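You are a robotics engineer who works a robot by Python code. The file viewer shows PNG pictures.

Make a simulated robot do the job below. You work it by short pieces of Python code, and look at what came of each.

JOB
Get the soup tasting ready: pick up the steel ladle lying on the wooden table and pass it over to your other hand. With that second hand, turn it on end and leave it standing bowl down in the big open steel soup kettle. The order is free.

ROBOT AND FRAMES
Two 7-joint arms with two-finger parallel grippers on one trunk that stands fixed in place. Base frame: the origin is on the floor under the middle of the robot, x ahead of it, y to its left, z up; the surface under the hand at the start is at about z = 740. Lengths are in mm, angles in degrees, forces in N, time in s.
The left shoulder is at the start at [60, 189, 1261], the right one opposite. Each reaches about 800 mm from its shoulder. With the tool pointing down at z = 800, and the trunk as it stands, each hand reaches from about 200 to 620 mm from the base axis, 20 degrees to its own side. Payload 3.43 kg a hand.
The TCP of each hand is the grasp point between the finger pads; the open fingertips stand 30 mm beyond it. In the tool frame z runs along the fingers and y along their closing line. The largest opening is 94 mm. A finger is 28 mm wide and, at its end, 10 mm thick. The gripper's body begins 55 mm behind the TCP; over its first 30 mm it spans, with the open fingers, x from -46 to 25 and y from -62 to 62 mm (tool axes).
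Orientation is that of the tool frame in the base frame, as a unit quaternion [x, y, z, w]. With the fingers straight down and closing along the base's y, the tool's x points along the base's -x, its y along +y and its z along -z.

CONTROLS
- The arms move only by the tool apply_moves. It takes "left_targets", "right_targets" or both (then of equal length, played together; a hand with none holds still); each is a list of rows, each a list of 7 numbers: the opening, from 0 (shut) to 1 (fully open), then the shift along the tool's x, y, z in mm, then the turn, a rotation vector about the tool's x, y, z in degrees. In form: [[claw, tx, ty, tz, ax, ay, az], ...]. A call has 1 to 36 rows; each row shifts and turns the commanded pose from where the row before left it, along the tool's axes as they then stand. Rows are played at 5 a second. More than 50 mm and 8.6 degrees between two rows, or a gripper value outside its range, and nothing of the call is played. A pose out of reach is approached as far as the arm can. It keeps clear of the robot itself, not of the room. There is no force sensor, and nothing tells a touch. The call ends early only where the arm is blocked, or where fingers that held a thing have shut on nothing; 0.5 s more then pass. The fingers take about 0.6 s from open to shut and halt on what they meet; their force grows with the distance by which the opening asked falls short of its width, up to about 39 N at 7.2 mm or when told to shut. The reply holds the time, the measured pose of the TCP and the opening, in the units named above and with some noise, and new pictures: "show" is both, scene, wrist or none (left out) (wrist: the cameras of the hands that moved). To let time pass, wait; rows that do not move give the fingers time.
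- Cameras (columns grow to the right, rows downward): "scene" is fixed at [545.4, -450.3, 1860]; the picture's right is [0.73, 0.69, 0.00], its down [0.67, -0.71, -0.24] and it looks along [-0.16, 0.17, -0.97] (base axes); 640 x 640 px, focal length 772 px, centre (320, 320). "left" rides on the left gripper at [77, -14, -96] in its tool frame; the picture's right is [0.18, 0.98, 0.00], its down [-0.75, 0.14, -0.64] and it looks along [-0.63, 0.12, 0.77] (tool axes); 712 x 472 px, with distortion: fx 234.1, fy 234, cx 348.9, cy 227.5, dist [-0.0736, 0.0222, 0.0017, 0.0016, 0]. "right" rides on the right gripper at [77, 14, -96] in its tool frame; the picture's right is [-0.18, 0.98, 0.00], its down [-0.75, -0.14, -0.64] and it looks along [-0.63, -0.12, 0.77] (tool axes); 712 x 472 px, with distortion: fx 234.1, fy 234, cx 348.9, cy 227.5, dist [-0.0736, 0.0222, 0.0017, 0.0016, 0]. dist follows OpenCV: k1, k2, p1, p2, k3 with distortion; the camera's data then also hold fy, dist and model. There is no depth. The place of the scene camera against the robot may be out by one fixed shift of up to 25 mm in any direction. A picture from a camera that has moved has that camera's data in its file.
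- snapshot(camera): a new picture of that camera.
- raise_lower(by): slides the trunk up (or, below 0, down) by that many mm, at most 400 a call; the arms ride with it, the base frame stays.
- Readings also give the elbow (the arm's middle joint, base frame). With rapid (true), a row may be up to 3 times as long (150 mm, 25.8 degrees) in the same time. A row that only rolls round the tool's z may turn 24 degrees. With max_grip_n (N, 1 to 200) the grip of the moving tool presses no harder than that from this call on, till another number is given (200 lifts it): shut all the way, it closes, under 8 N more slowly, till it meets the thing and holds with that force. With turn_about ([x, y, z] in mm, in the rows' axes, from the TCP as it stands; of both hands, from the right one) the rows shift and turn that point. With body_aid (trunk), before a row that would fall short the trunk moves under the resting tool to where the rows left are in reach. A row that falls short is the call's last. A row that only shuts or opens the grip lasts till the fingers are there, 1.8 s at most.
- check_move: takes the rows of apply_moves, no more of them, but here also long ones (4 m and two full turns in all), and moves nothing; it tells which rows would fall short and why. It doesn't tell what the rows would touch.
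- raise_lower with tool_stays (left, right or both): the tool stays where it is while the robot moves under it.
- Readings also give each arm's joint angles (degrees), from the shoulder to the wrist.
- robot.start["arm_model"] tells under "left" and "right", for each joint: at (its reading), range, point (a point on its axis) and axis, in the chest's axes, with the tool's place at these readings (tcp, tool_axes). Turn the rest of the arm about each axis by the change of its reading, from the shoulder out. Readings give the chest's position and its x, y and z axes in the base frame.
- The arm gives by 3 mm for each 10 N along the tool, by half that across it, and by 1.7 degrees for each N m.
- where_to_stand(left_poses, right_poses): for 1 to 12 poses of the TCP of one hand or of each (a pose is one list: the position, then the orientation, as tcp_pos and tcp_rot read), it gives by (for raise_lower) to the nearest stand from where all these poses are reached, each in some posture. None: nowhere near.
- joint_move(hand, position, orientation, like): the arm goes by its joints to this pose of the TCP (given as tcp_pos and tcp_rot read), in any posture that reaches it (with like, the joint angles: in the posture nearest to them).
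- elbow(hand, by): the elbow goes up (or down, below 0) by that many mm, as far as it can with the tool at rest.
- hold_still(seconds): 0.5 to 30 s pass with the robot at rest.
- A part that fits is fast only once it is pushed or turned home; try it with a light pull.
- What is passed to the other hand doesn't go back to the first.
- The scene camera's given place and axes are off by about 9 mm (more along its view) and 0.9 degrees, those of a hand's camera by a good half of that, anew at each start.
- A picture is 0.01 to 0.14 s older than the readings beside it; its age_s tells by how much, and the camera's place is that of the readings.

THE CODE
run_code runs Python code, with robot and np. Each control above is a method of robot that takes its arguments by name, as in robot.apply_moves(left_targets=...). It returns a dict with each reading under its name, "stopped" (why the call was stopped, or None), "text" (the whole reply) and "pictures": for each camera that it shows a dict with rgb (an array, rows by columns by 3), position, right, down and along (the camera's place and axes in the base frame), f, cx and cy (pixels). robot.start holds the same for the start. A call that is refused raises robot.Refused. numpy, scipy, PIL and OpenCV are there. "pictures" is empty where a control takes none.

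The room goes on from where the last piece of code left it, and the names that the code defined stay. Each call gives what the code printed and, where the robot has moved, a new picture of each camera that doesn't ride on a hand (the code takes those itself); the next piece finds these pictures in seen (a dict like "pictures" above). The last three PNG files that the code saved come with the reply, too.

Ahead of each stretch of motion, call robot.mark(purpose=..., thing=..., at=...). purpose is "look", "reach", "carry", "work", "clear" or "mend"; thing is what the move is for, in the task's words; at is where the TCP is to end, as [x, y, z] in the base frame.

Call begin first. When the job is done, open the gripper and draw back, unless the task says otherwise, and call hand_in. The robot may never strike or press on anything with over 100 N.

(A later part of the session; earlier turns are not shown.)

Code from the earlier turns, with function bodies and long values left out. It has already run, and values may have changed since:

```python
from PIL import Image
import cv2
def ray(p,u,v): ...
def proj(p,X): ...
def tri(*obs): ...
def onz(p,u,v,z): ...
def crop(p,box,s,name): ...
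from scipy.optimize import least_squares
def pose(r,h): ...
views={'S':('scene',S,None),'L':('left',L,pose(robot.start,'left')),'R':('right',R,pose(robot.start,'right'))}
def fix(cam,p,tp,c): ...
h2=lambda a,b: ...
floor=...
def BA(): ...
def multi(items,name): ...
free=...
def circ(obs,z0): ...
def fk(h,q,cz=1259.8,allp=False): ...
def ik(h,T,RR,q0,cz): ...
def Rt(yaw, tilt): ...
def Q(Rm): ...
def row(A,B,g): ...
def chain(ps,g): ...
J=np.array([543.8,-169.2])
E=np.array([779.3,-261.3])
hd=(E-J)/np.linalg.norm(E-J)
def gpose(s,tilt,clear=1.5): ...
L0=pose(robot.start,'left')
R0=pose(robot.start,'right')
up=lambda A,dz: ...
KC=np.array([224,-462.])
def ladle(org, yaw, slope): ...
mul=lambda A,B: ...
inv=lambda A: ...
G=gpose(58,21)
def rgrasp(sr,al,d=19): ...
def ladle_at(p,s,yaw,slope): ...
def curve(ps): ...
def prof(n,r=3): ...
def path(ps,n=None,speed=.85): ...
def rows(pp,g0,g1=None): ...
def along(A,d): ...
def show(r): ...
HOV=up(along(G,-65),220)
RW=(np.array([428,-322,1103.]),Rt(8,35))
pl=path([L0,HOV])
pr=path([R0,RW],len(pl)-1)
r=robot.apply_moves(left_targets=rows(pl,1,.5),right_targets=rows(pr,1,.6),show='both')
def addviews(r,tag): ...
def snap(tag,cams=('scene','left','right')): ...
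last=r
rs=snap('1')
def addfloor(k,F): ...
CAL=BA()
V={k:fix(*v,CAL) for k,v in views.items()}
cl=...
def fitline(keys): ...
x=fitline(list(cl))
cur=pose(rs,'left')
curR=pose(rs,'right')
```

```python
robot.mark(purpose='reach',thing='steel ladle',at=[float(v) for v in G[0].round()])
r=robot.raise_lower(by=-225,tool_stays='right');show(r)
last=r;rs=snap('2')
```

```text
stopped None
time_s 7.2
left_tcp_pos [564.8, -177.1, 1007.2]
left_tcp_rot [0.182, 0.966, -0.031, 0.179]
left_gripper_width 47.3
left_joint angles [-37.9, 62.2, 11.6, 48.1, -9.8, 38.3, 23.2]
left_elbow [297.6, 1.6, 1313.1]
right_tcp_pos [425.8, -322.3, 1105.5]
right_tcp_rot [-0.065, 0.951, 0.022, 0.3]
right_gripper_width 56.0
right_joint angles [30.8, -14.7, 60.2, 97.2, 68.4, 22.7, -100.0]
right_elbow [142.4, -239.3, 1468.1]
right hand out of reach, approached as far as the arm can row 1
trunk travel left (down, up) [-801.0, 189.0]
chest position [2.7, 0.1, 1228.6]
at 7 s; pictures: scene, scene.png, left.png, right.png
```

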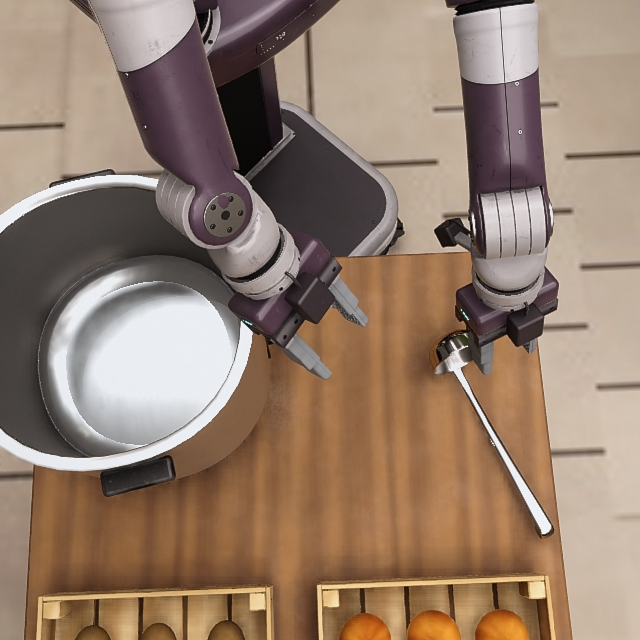

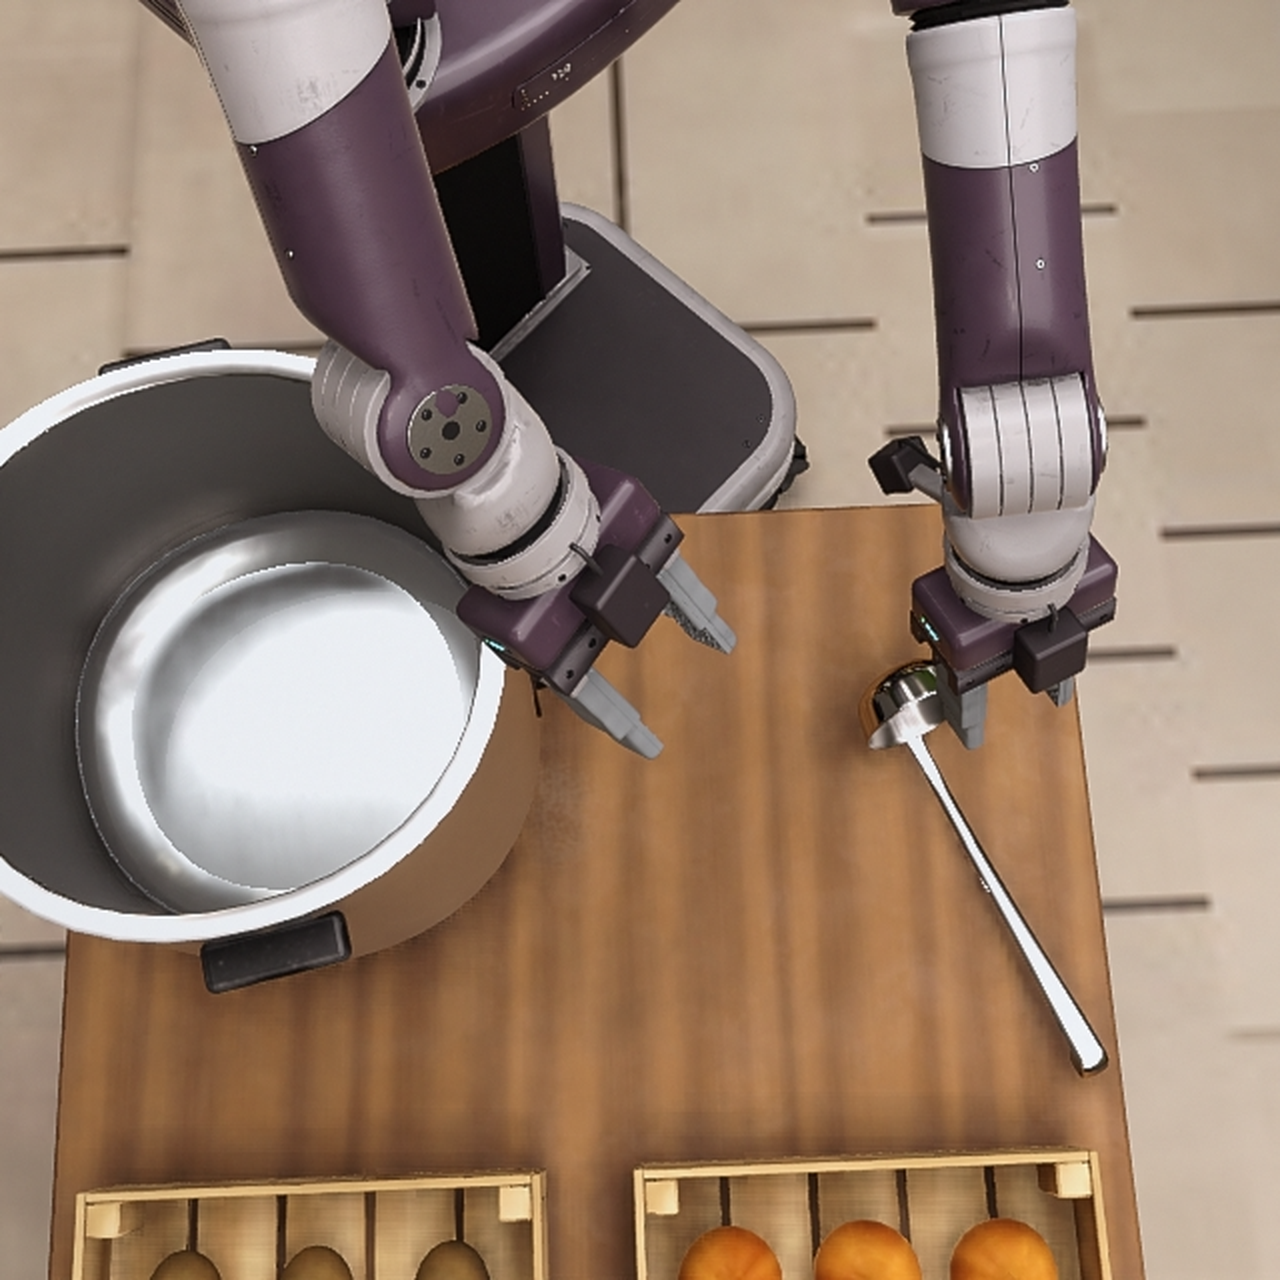

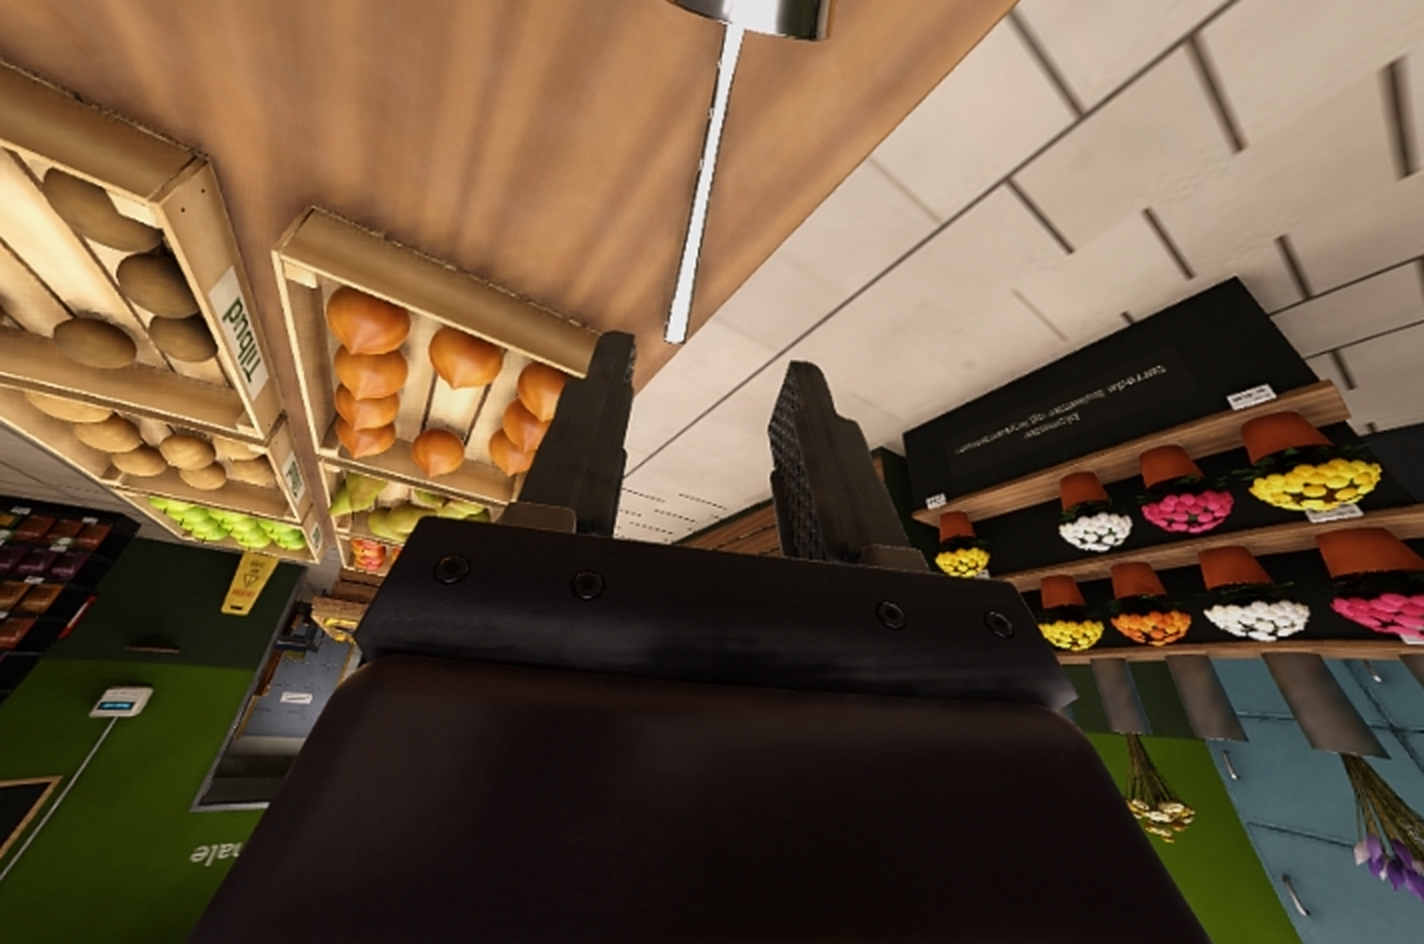

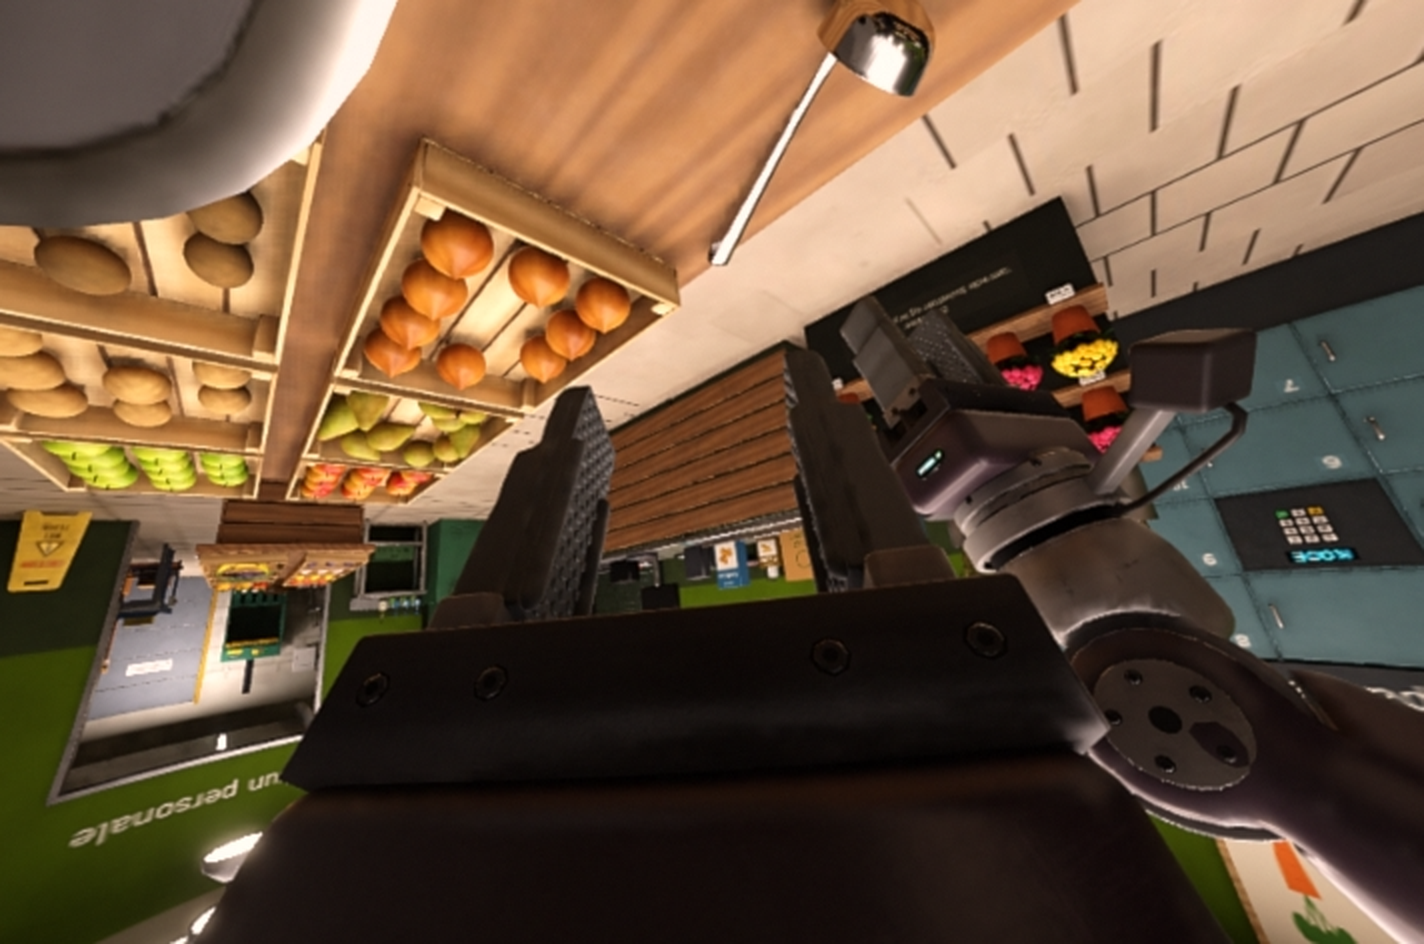

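```python
print(r['text'])
cur=pose(rs,'left');curR=pose(rs,'right')
for dz in(20,100,190):print(dz,robot.check_move(right_targets=[row(curR,up(curR,dz),.6)])['text'])
for T,Rm in[([450,-290,1200.],Rt(10,28)),([460,-300,1240.],Rt(8,35))]:
    A=(np.array(T),Rm)
    print(robot.check_move(right_targets=rows(path([curR,A]),.6))['text'])
    q,e=ik('right',*A,np.array(rs['right_joint angles']),1228.6);print(q.round())
    B=up(A,-190)
    for n,pt in dict(cam=(88,14,-108),wrist=(0,0,-205),bodyR=(25,-62,-70),bodyL=(0,62,-70),tipL=(0,38,30)).items():
        X=B[0]+B[1]@np.array(pt);print('  ',n,X.round(),'from kettle wall',round(np.linalg.norm(X[:2]-KC)-167))
```

```text
time_s: 7.2
left_tcp_pos: [564.8, -177.1, 1007.2]
left_tcp_rot: [0.182, 0.966, -0.031, 0.179]
left_gripper_width: 47.3
left_joint angles: [-37.9, 62.2, 11.6, 48.1, -9.8, 38.3, 23.2]
left_elbow: [297.6, 1.6, 1313.1]
right_tcp_pos: [425.8, -322.3, 1105.5]
right_tcp_rot: [-0.065, 0.951, 0.022, 0.3]
right_gripper_width: 56.0
right_joint angles: [30.8, -14.7, 60.2, 97.2, 68.4, 22.7, -100.0]
right_elbow: [142.4, -239.3, 1468.1]
right hand out of reach, approached as far as the arm can: row 1
trunk travel left (down, up): [-801.0, 189.0]
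chest position: [2.7, 0.1, 1228.6]
chest axes: [[1.0, 0.0, -0.0015], [0.0, 1.0, 0.0014], [0.0015, -0.0014, 1.0]]
20 every row is in reach
100 every row is in reach
190 every row is in reach
every row is in reach
[ 22. -12.  40.  96.  26.  34. -51.]
   cam [ 321. -299. 1064.] from kettle wall 23
   wrist [ 355. -307. 1191.] from kettle wall 36
   bodyR [ 407. -361. 1060.] from kettle wall 42
   bodyL [ 407. -235. 1072.] from kettle wall 125
   tipL [ 457. -250.  984.] from kettle wall 148
every row is in reach
[ 24. -14.  38.  96.  33.  34. -56.]
   cam [ 325. -305. 1088.] from kettle wall 20
   wrist [ 344. -316. 1218.] from kettle wall 21
   bodyR [ 409. -370. 1093.] from kettle wall 39
   bodyL [ 412. -244. 1107.] from kettle wall 120
   tipL [ 472. -260. 1025.] from kettle wall 153
at 7 s; pictures: scene
```

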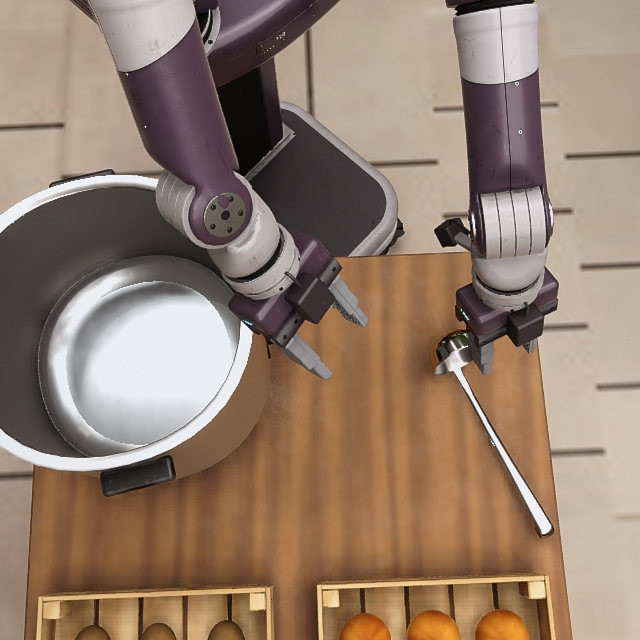

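```python
RW2=(np.array([455,-315,1250.]),Rt(8,35))
robot.mark(purpose='reach',thing='steel ladle',at=[float(v) for v in G[0].round()])
r=robot.apply_moves(right_targets=rows(path([curR,RW2]),.6));show(r)
by=830-r['left_tcp_pos'][2]
A=pose(r,'right');camz=(A[0]+A[1]@np.array([88,14,-108]))[2]+by
print(by,camz)
if r['stopped'] is None and camz>1090:
    r=robot.raise_lower(by=float(round(by)));show(r)
last=r;rs=snap('3')
```

```text
stopped None
time_s 9.0
left_tcp_pos [564.8, -177.0, 1007.1]
left_tcp_rot [0.182, 0.966, -0.031, 0.179]
left_gripper_width 47.3
left_joint angles [-37.9, 62.2, 11.6, 48.1, -9.8, 38.3, 23.2]
left_elbow [297.6, 1.6, 1313.1]
right_tcp_pos [455.4, -314.6, 1250.4]
right_tcp_rot [-0.065, 0.951, 0.022, 0.3]
right_gripper_width 56.0
right_joint angles [26.8, -8.7, 27.4, 101.4, 34.5, 35.1, -58.8]
right_elbow [116.8, -216.0, 1524.7]
right joints allow a turn about the tool's z of [230.0, -110.0]
trunk travel left (down, up) [-801.0, 189.0]
chest position [2.8, 0.2, 1228.6]
-177.10000000000002 1111.2684639329004
stopped None
time_s 11.7
left_tcp_pos [563.9, -177.5, 831.5]
left_tcp_rot [0.182, 0.966, -0.032, 0.178]
left_gripper_width 47.3
left_joint angles [-37.9, 62.4, 11.2, 48.3, -9.8, 38.4, 23.3]
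left_elbow [299.7, 4.4, 1135.2]
right_tcp_pos [454.7, -314.7, 1073.0]
right_tcp_rot [-0.065, 0.951, 0.022, 0.3]
right_gripper_width 56.0
right_joint angles [26.8, -9.0, 28.0, 101.0, 34.6, 35.1, -58.9]
right_elbow [113.1, -215.5, 1348.9]
trunk travel left (down, up) [-624.0, 366.0]
chest position [1.3, -2.1, 1050.7]
at 12 s; pictures: scene, scene.png, left.png, right.png
```

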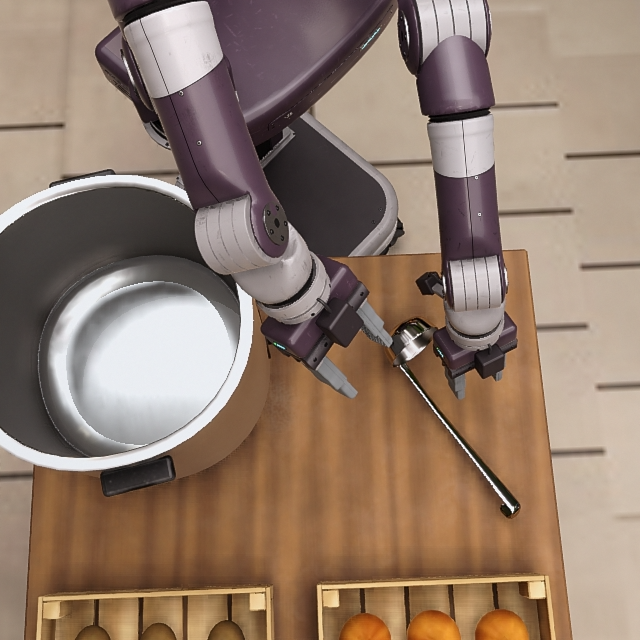

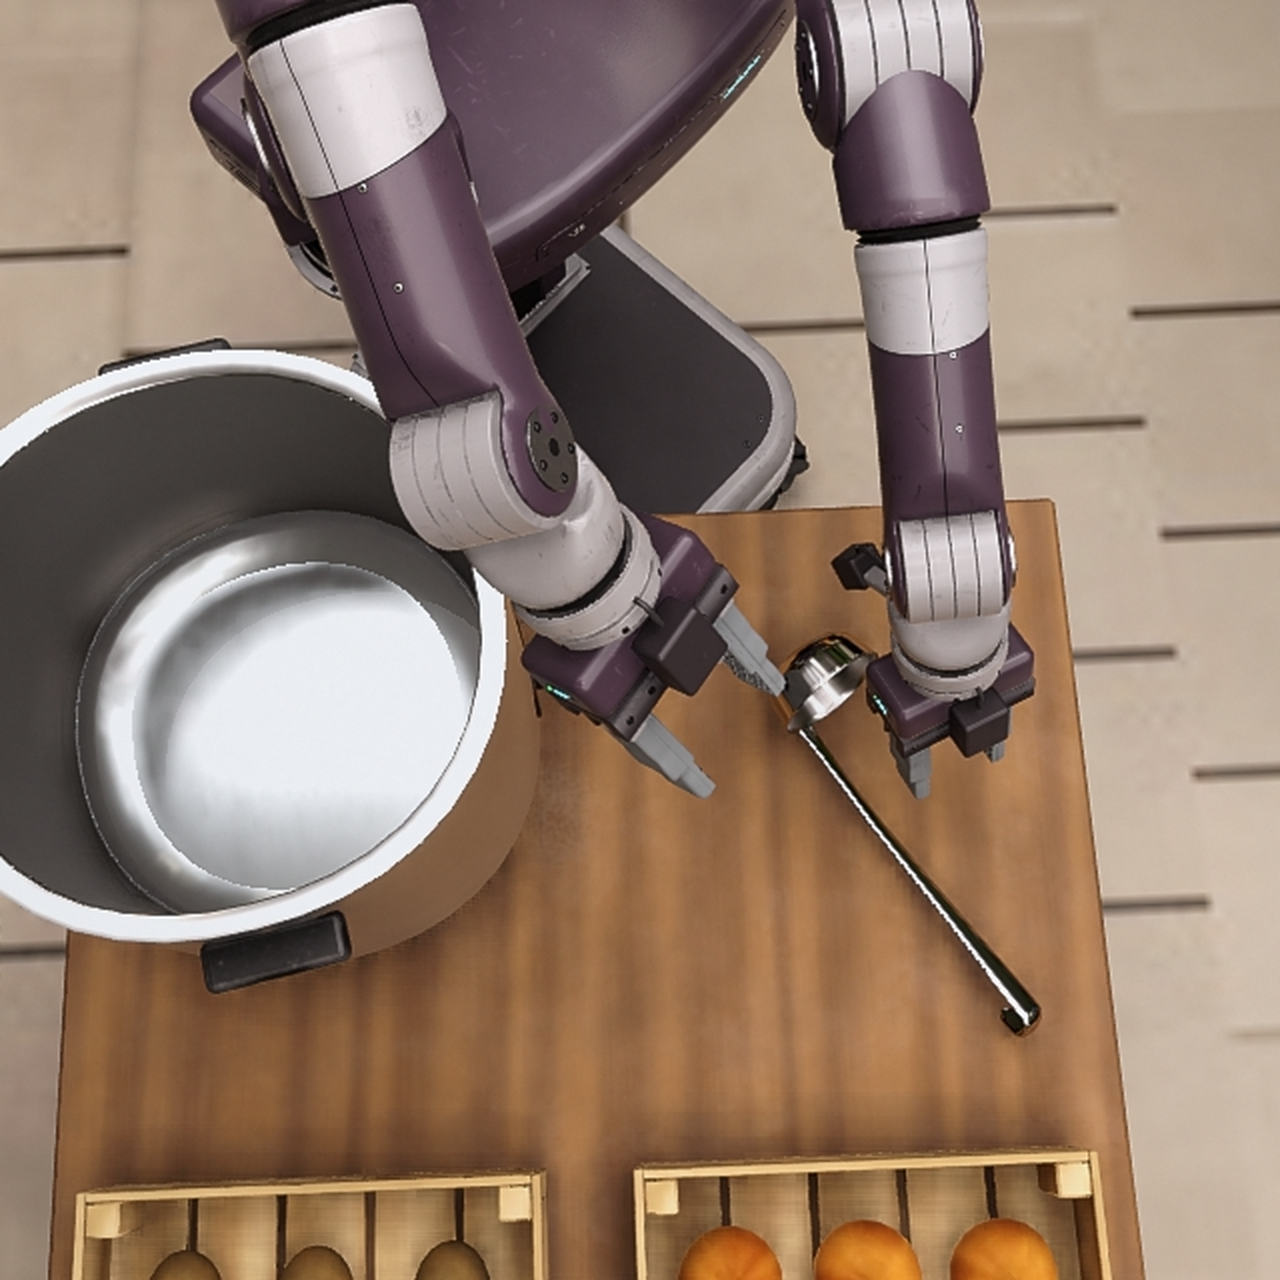

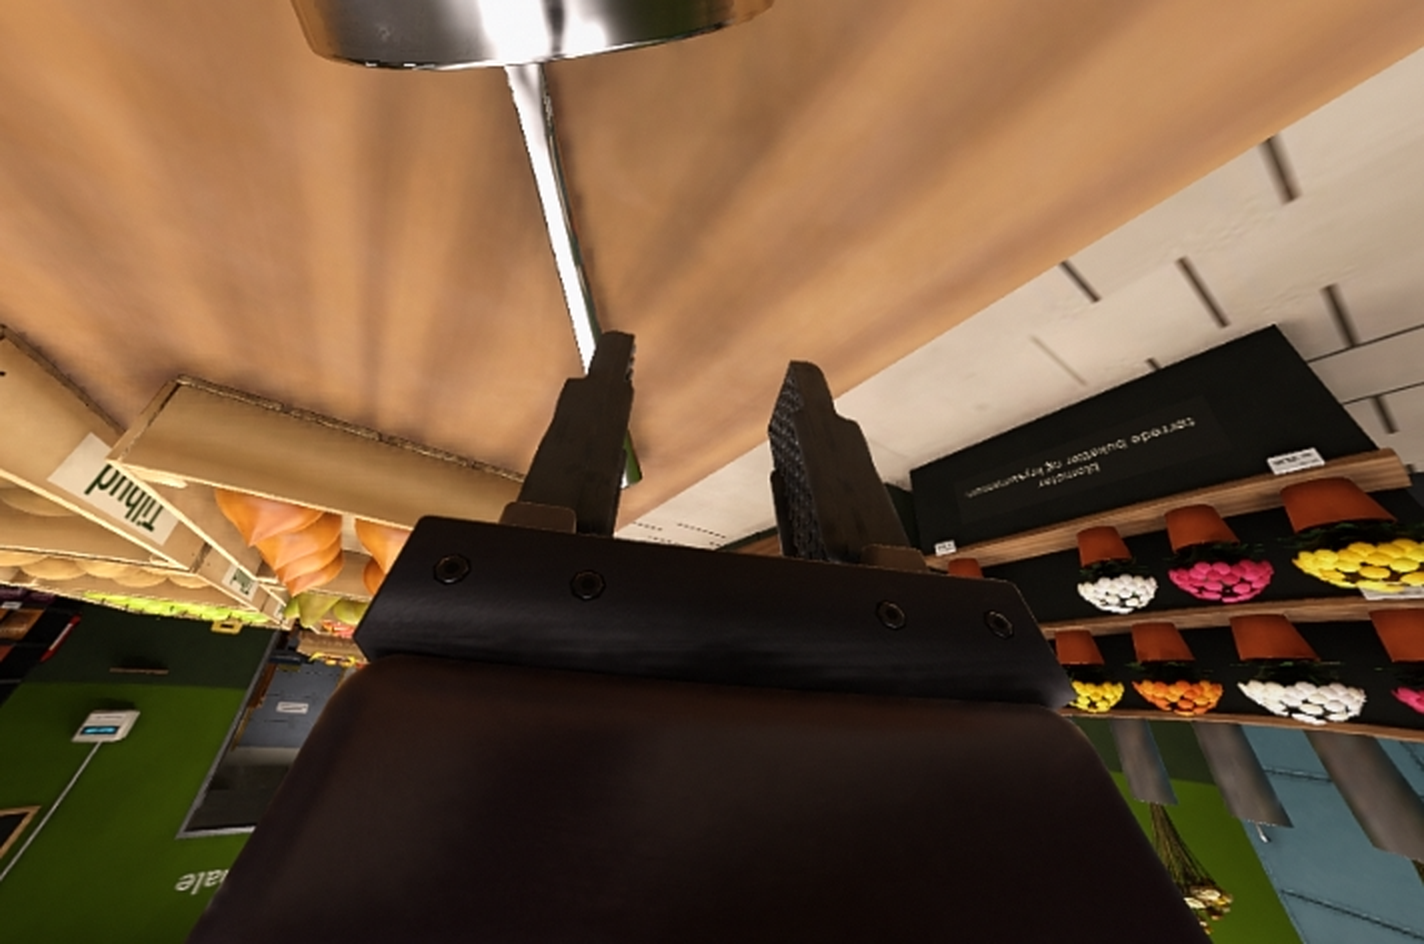

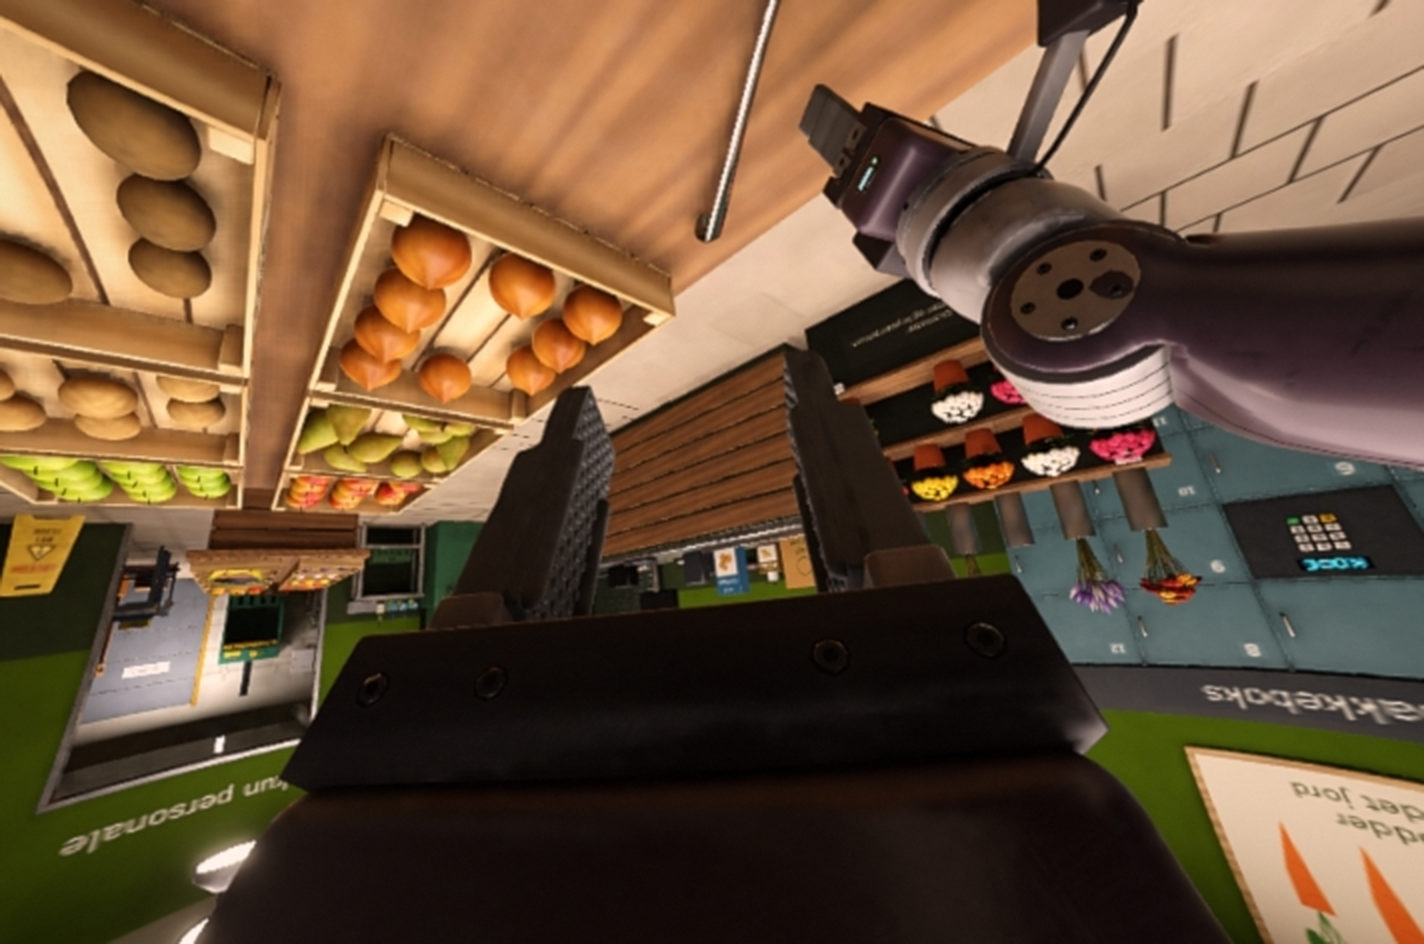

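```python
import time
time.sleep(1.0)
rs=snap('4');print(rs['time_s'])
a=np.hstack([V[k]['rgb'][305:530,375:535] for k in('S3','S4')]);Image.fromarray(a).resize((a.shape[1]*5,a.shape[0]*5),Image.BICUBIC).save('a.png')
a=np.hstack([V[k]['rgb'][0:260,130:400] for k in('L3','L4')]);Image.fromarray(a).resize((a.shape[1]*3,a.shape[0]*3),Image.BICUBIC).save('b.png')
a=np.hstack([V[k]['rgb'][0:130,330:420] for k in('R3','R4')]);Image.fromarray(a).resize((a.shape[1]*8,a.shape[0]*8),Image.BICUBIC).save('c.png')
```

```text
11.7
at 12 s; pictures: a.png, b.png, c.png
```

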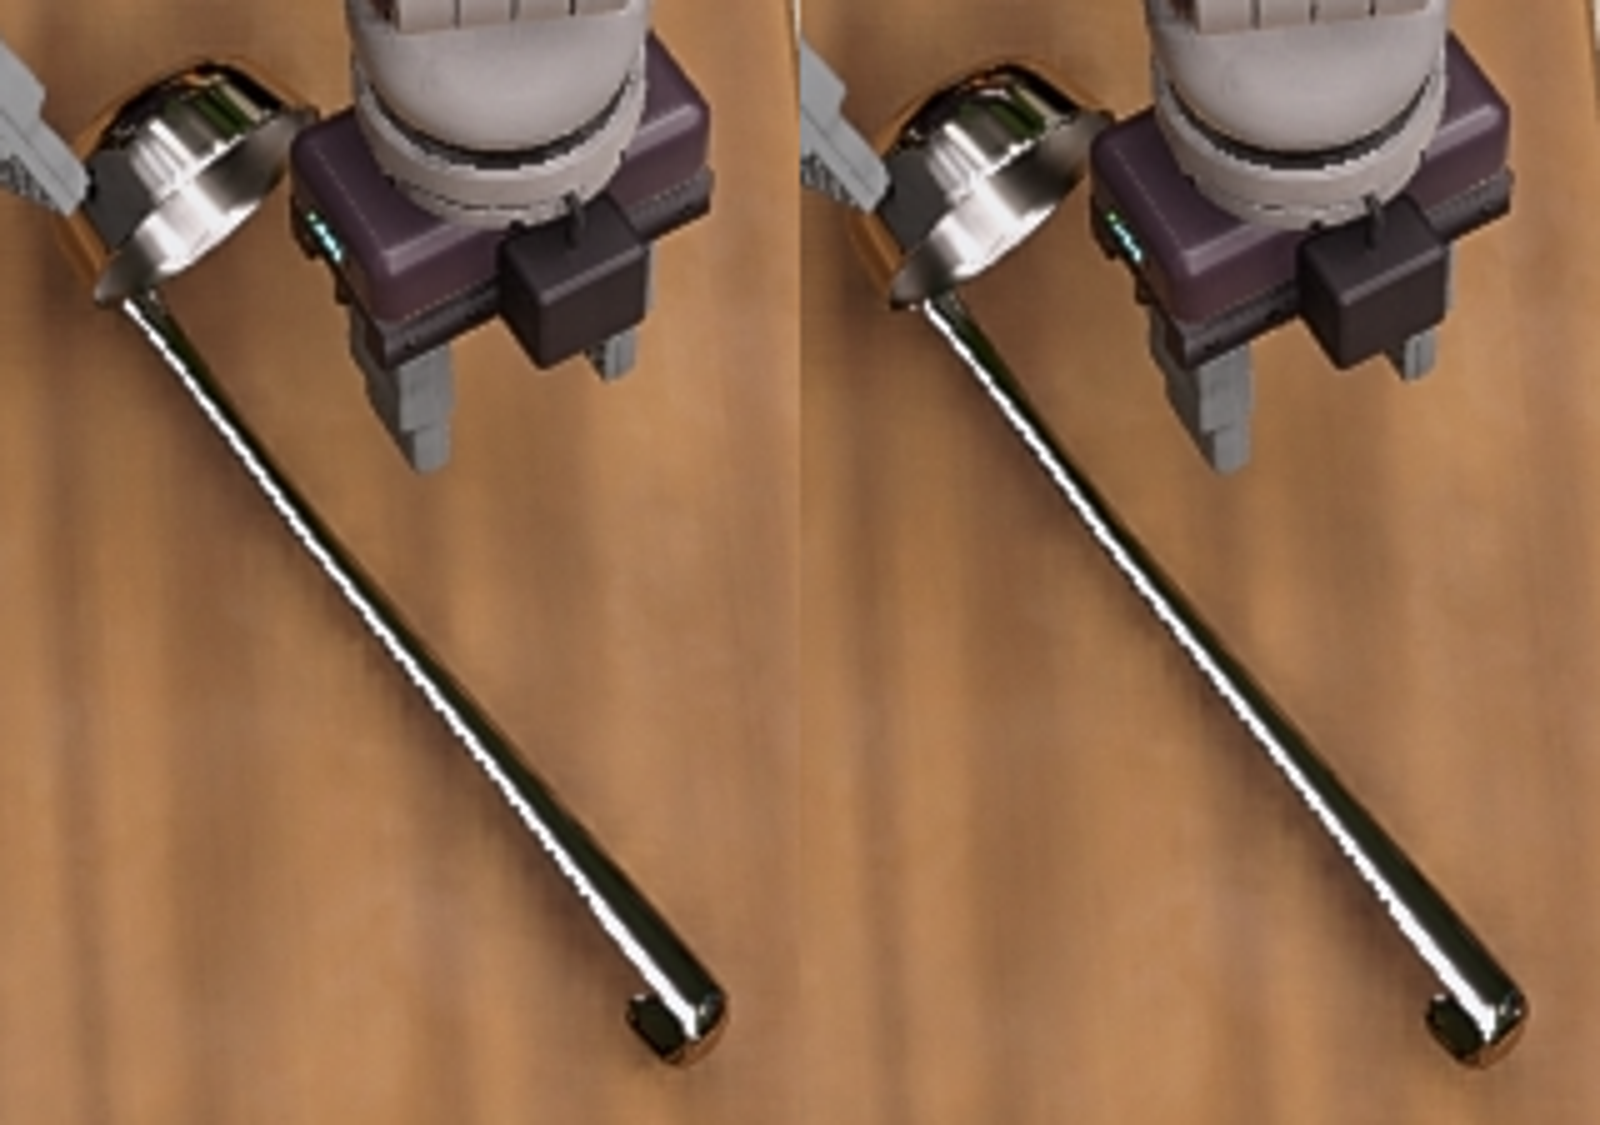

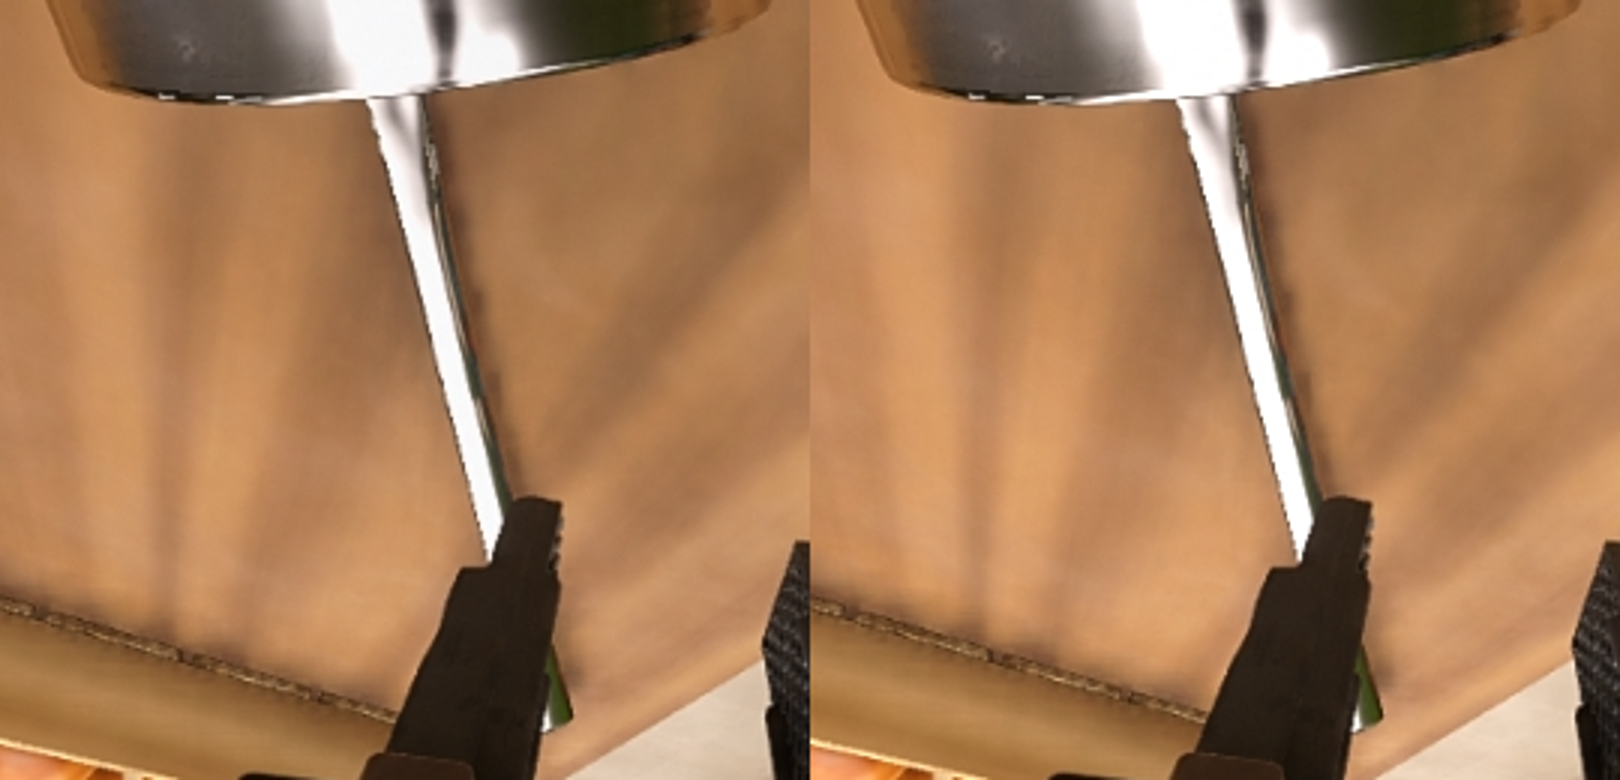

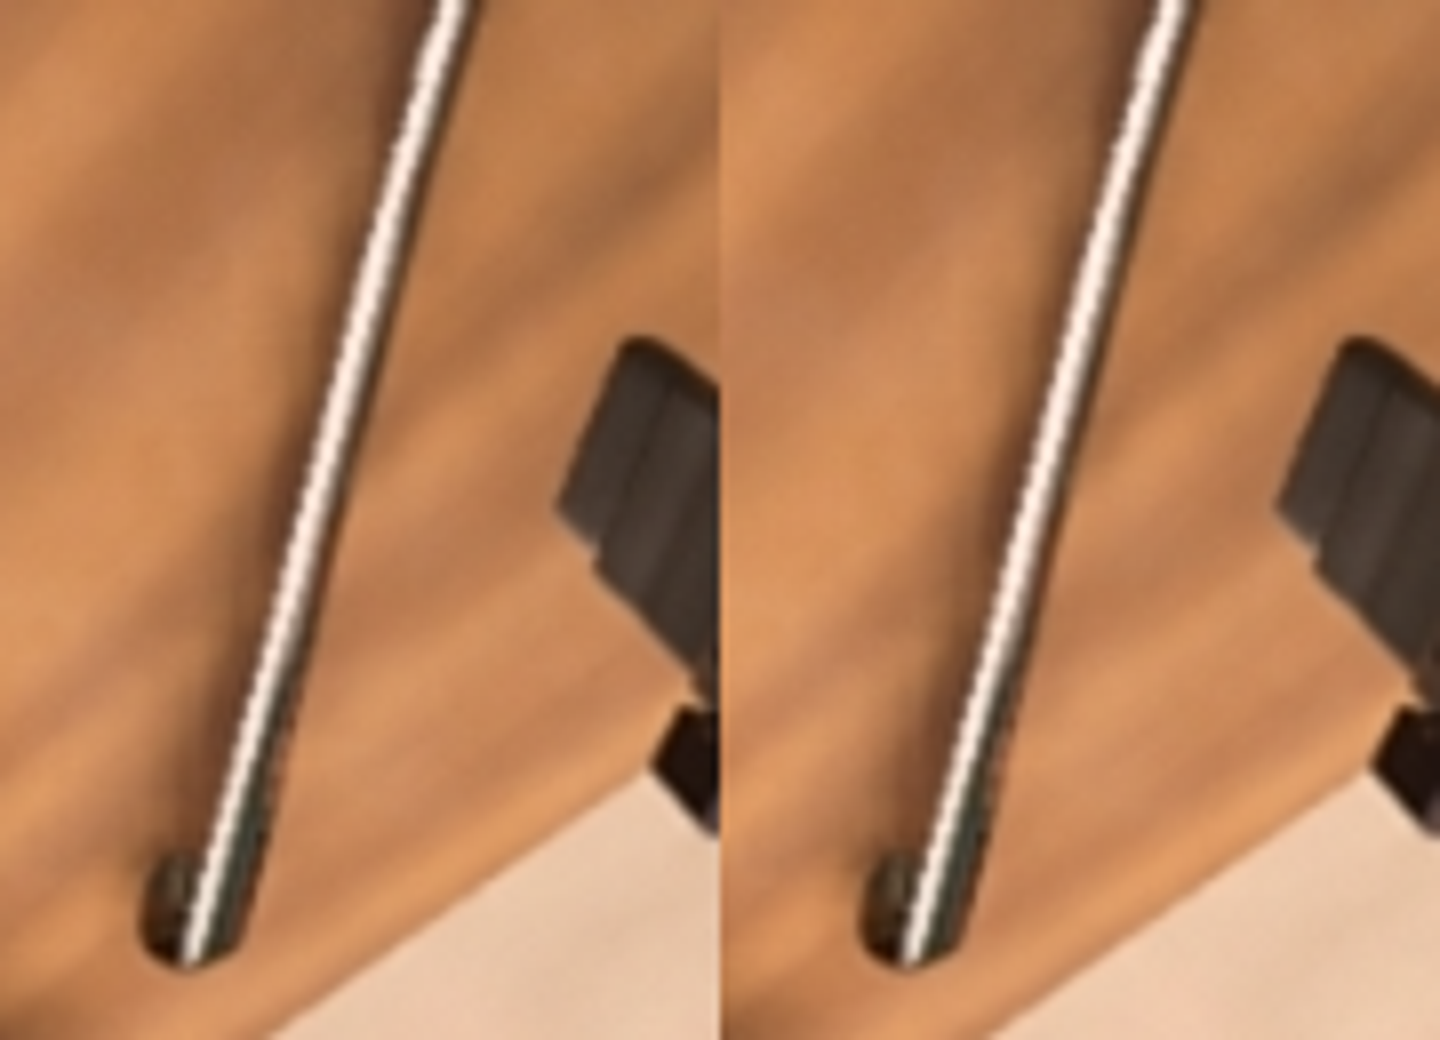

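```python
free['c2top'].update(L3=h2(106,460),R3=h2(374,190),L2=h2(271,251));free['c2bot'].update(L3=h2(177,377),R3=h2(387,133),L2=h2(310,204))
free['crateTop']['R3']=h2(675,316);free['crateBot']['R3']=h2(671,277);free['k2top']['L2']=h2(160,205)
addfloor('L3',[(1292,200),(1096,300),(1182,259),(1224,324),(1329,287)])
addfloor('L2',[(1241,150),(1071,251),(1146,210),(1191,276),(1281,237)])
CAL=BA();V={k:fix(*v,CAL) for k,v in views.items()}
x=fitline(list(cl))
s3=lambda a,b:(375+a/5,305+b/5);l3=lambda a,b:(130+a/3,b/3);r3=lambda a,b:(330+a/8,b/8)
cl.update({'S3':[s3(*p) for p in[(150,315),(215,405),(330,550),(450,695),(570,845),(690,990)]],
'L3':[l3(*p) for p in[(399,110),(420,200),(443,300),(467,400),(491,500)]],
'R3':[r3(*p) for p in[(460,10),(402,200),(346,400),(292,600),(245,800),(218,920)]]})
J=onz(V['S3'],*s3(135,292),745)[:2];E=onz(V['S3'],*s3(707,1020),758)[:2];hd=(E-J)/np.linalg.norm(E-J);print(J,E,hd,np.linalg.norm(E-J))
x=fitline(['S3','L3','R3'])
def fitrim(obs,c0,ax0):
    def res(x):
        ax=np.array([np.cos(x[4])*np.cos(x[3]),np.cos(x[4])*np.sin(x[3]),np.sin(x[4])]);u=np.cross(ax,[0,0,1]);u/=np.linalg.norm(u);w=np.cross(ax,u)
        th=np.linspace(0,2*np.pi,1500);X=x[:3]+x[5]*(np.outer(np.cos(th),u)+np.outer(np.sin(th),w));o=[]
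        for k in obs:
            pp=proj(V[k],X)
            for uv in obs[k]:
                i=np.argmin(np.linalg.norm(pp[:-1]-uv,axis=1));t=pp[i+1]-pp[i];t/=np.linalg.norm(t);d=uv-pp[i];o.append(t[0]*d[1]-t[1]*d[0])
        return o
    s=least_squares(res,np.r_[c0,np.radians(ax0),43],x_scale=[1,1,1,.02,.02,1],loss='soft_l1');print('rim',s.x[:3].round(1),np.degrees(s.x[3:5]).round(1),s.x[5].round(1),np.abs(s.fun).max().round(1));return s.x
s0=lambda a,b:(410+a/5,310+b/5)
fitrim({'S':[s0(*p) for p in[(120,315),(160,255),(232,203),(310,172),(384,170),(345,228),(290,268),(190,314)]],
 'L':[(55+a/8,90+b/8) for a,b in[(170,330),(290,398),(450,440),(610,445)]],'R1':[(335+a/8,b/8) for a,b in[(610,180),(720,282),(830,350),(950,390)]],'L2':[h2(690,12),h2(760,33),h2(815,40)]},[537,-165,781],[-21,11])
xr=fitrim({'S3':[s3(*p) for p in[(98,303),(128,238),(190,178),(255,130),(316,112),(285,175),(235,232),(175,277)]],
 'L3':[l3(*p) for p in[(110,93),(200,104),(330,101),(470,91),(600,68),(720,35)]]},[490,-205,781],[-12,11])
```

```text
L3 (1292, 200) 2.5
L3 (1096, 300) 4.6
L3 (1182, 259) 6.9
L3 (1224, 324) 12.7
L3 (1329, 287) 8.5
L2 (1241, 150) 8.0
L2 (1071, 251) 2.9
L2 (1146, 210) 2.8
L2 (1191, 276) 2.1
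L2 (1281, 237) 2.6
cal [[11.08 -9.64 -7.93  1.2  -0.41  0.79]
 [ 1.73 -2.19 -1.65 -0.79 -0.41  0.2 ]
 [ 1.34  1.1   6.99  0.4   0.47 -0.45]] [ 23.6 -62.4  21.7  39.5] rms 0.76 max 2.4
corner [503.1  48.  731.6] [1.2 1.3 1.7]
crateTop [ 808.2 -312.3  797.4] [2.4 1.2 2.3]
crateBot [ 806.6 -312.6  742.6] [2.6 1.3 2.2]
c2top [ 595.9 -522.7  801.4] [1.  1.2 1. ]
c2bot [ 597.6 -522.   743.3] [1.1 1.3 1.2]
k2top [ 553.3 -563.7  801.6] [1.2 1.9 1.7]
['S', 'L', 'R', 'L1', 'R1'] [  0.9 737.   -0.4 759.8] [ 0.  -0.6 -1.  -1.2 -1.1 -0.7  0.6  1.1  1.   0.2  0.3 -1.  -1.2 -0.8 -0.2  0.  -0.4 -0.8 -1.  -0.6  0.   2.4  1.4  0.1  0.5  2.6]
[ 480.6 -217.5] [ 731.3 -268. ] [ 0.98030903 -0.19746951] 255.7356838612867
['S3', 'L3', 'R3'] [ -1.8 739.2  -1.6 765.9] [ 1.   0.2  0.   0.4  0.3  0.7  0.1  0.  -0.1 -0.  -0.1  0.8 -0.4 -0.9 -1.3 -0.2  0.8]
rim [ 539.7 -165.6  785.4] [-22.1   9.2] 42.3 0.8
rim [ 483.  -192.3  797.1] [-6.  20.7] 33.8 8.3
at 12 s; pictures: none, as the robot has not moved
```

```python
def rimpts(x,rad=42.5):
    ax=np.array([np.cos(x[4])*np.cos(x[3]),np.cos(x[4])*np.sin(x[3]),np.sin(x[4])]);u=np.cross(ax,[0,0,1]);u/=np.linalg.norm(u);w=np.cross(ax,u)
    th=np.linspace(0,2*np.pi,3000);return x[:3]+rad*(np.outer(np.cos(th),u)+np.outer(np.sin(th),w))
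obs={'S3':[s3(*p) for p in[(98,303),(128,238),(190,178),(255,130),(316,112),(285,175),(235,232),(175,277)]],
 'L3':[l3(*p) for p in[(110,93),(200,104),(330,101),(470,91),(600,68),(720,35)]]}
def rres(x,obs):
    X=rimpts(x);o=[]
    for k in obs:
        pp=proj(V[k],X)
        for uv in obs[k]:
            i=np.argmin(np.linalg.norm(pp[:-1]-uv,axis=1));t=pp[i+1]-pp[i];t/=np.linalg.norm(t);d=uv-pp[i];o.append(t[0]*d[1]-t[1]*d[0])
    return o
for c in([478,-200,783],[474,-195,785],[480,-205,780],[470,-200,780]):
    s=least_squares(rres,np.r_[c,np.radians([-9,9])],args=(obs,),x_scale=[1,1,1,.02,.02]);print(s.x[:3].round(1),np.degrees(s.x[3:]).round(1),np.round(s.fun,1))
xr=s.x
def overlay(k,sets,box,sc,name):
    im=np.array(Image.fromarray(V[k]['rgb']).crop(box).resize(((box[2]-box[0])*sc,(box[3]-box[1])*sc),Image.BICUBIC))
    for X,col in zip(sets,[(255,0,0),(0,255,0),(0,120,255),(255,0,255),(255,255,0)]*3):
        X=np.atleast_2d(X);X=X[(X-V[k]['position'])@V[k]['along']>5]
        for u,v in proj(V[k],X):
            if abs(u)<3e3 and abs(v)<3e3:cv2.circle(im,(int((u-box[0])*sc),int((v-box[1])*sc)),2,col,-1)
    Image.fromarray(im).save(name)
lat=np.array([-hd[1],hd[0]]);a3=np.r_[J+x[0]*lat,x[1]];b3=np.r_[E+x[2]*lat,x[3]]
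sets=[rimpts(xr)[::40],np.linspace(a3,b3,26)]
overlay('S3',sets,(375,305,535,530),5,'a.png');overlay('L3',sets,(100,0,450,270),3,'b.png')
```

```text
[ 482.3 -193.9  779.8] [-8.6  7.9] [-1.4  0.  -0.3 -0.5 -0.3 -0.3  0.3 -0.3 -0.6  0.8  0.7 -1.  -0.4  0.6]
[ 482.3 -193.9  779.8] [-8.6  7.9] [-1.4  0.  -0.3 -0.5 -0.3 -0.3  0.3 -0.3 -0.6  0.8  0.7 -1.  -0.4  0.6]
[ 482.3 -193.9  779.8] [-8.6  7.9] [-1.4  0.  -0.3 -0.5 -0.3 -0.3  0.3 -0.3 -0.6  0.8  0.7 -1.  -0.4  0.6]
[ 482.3 -193.9  779.8] [-8.6  7.9] [-1.4  0.  -0.3 -0.5 -0.3 -0.3  0.3 -0.3 -0.6  0.8  0.7 -1.  -0.4  0.6]
at 12 s; pictures: a.png, b.png
```

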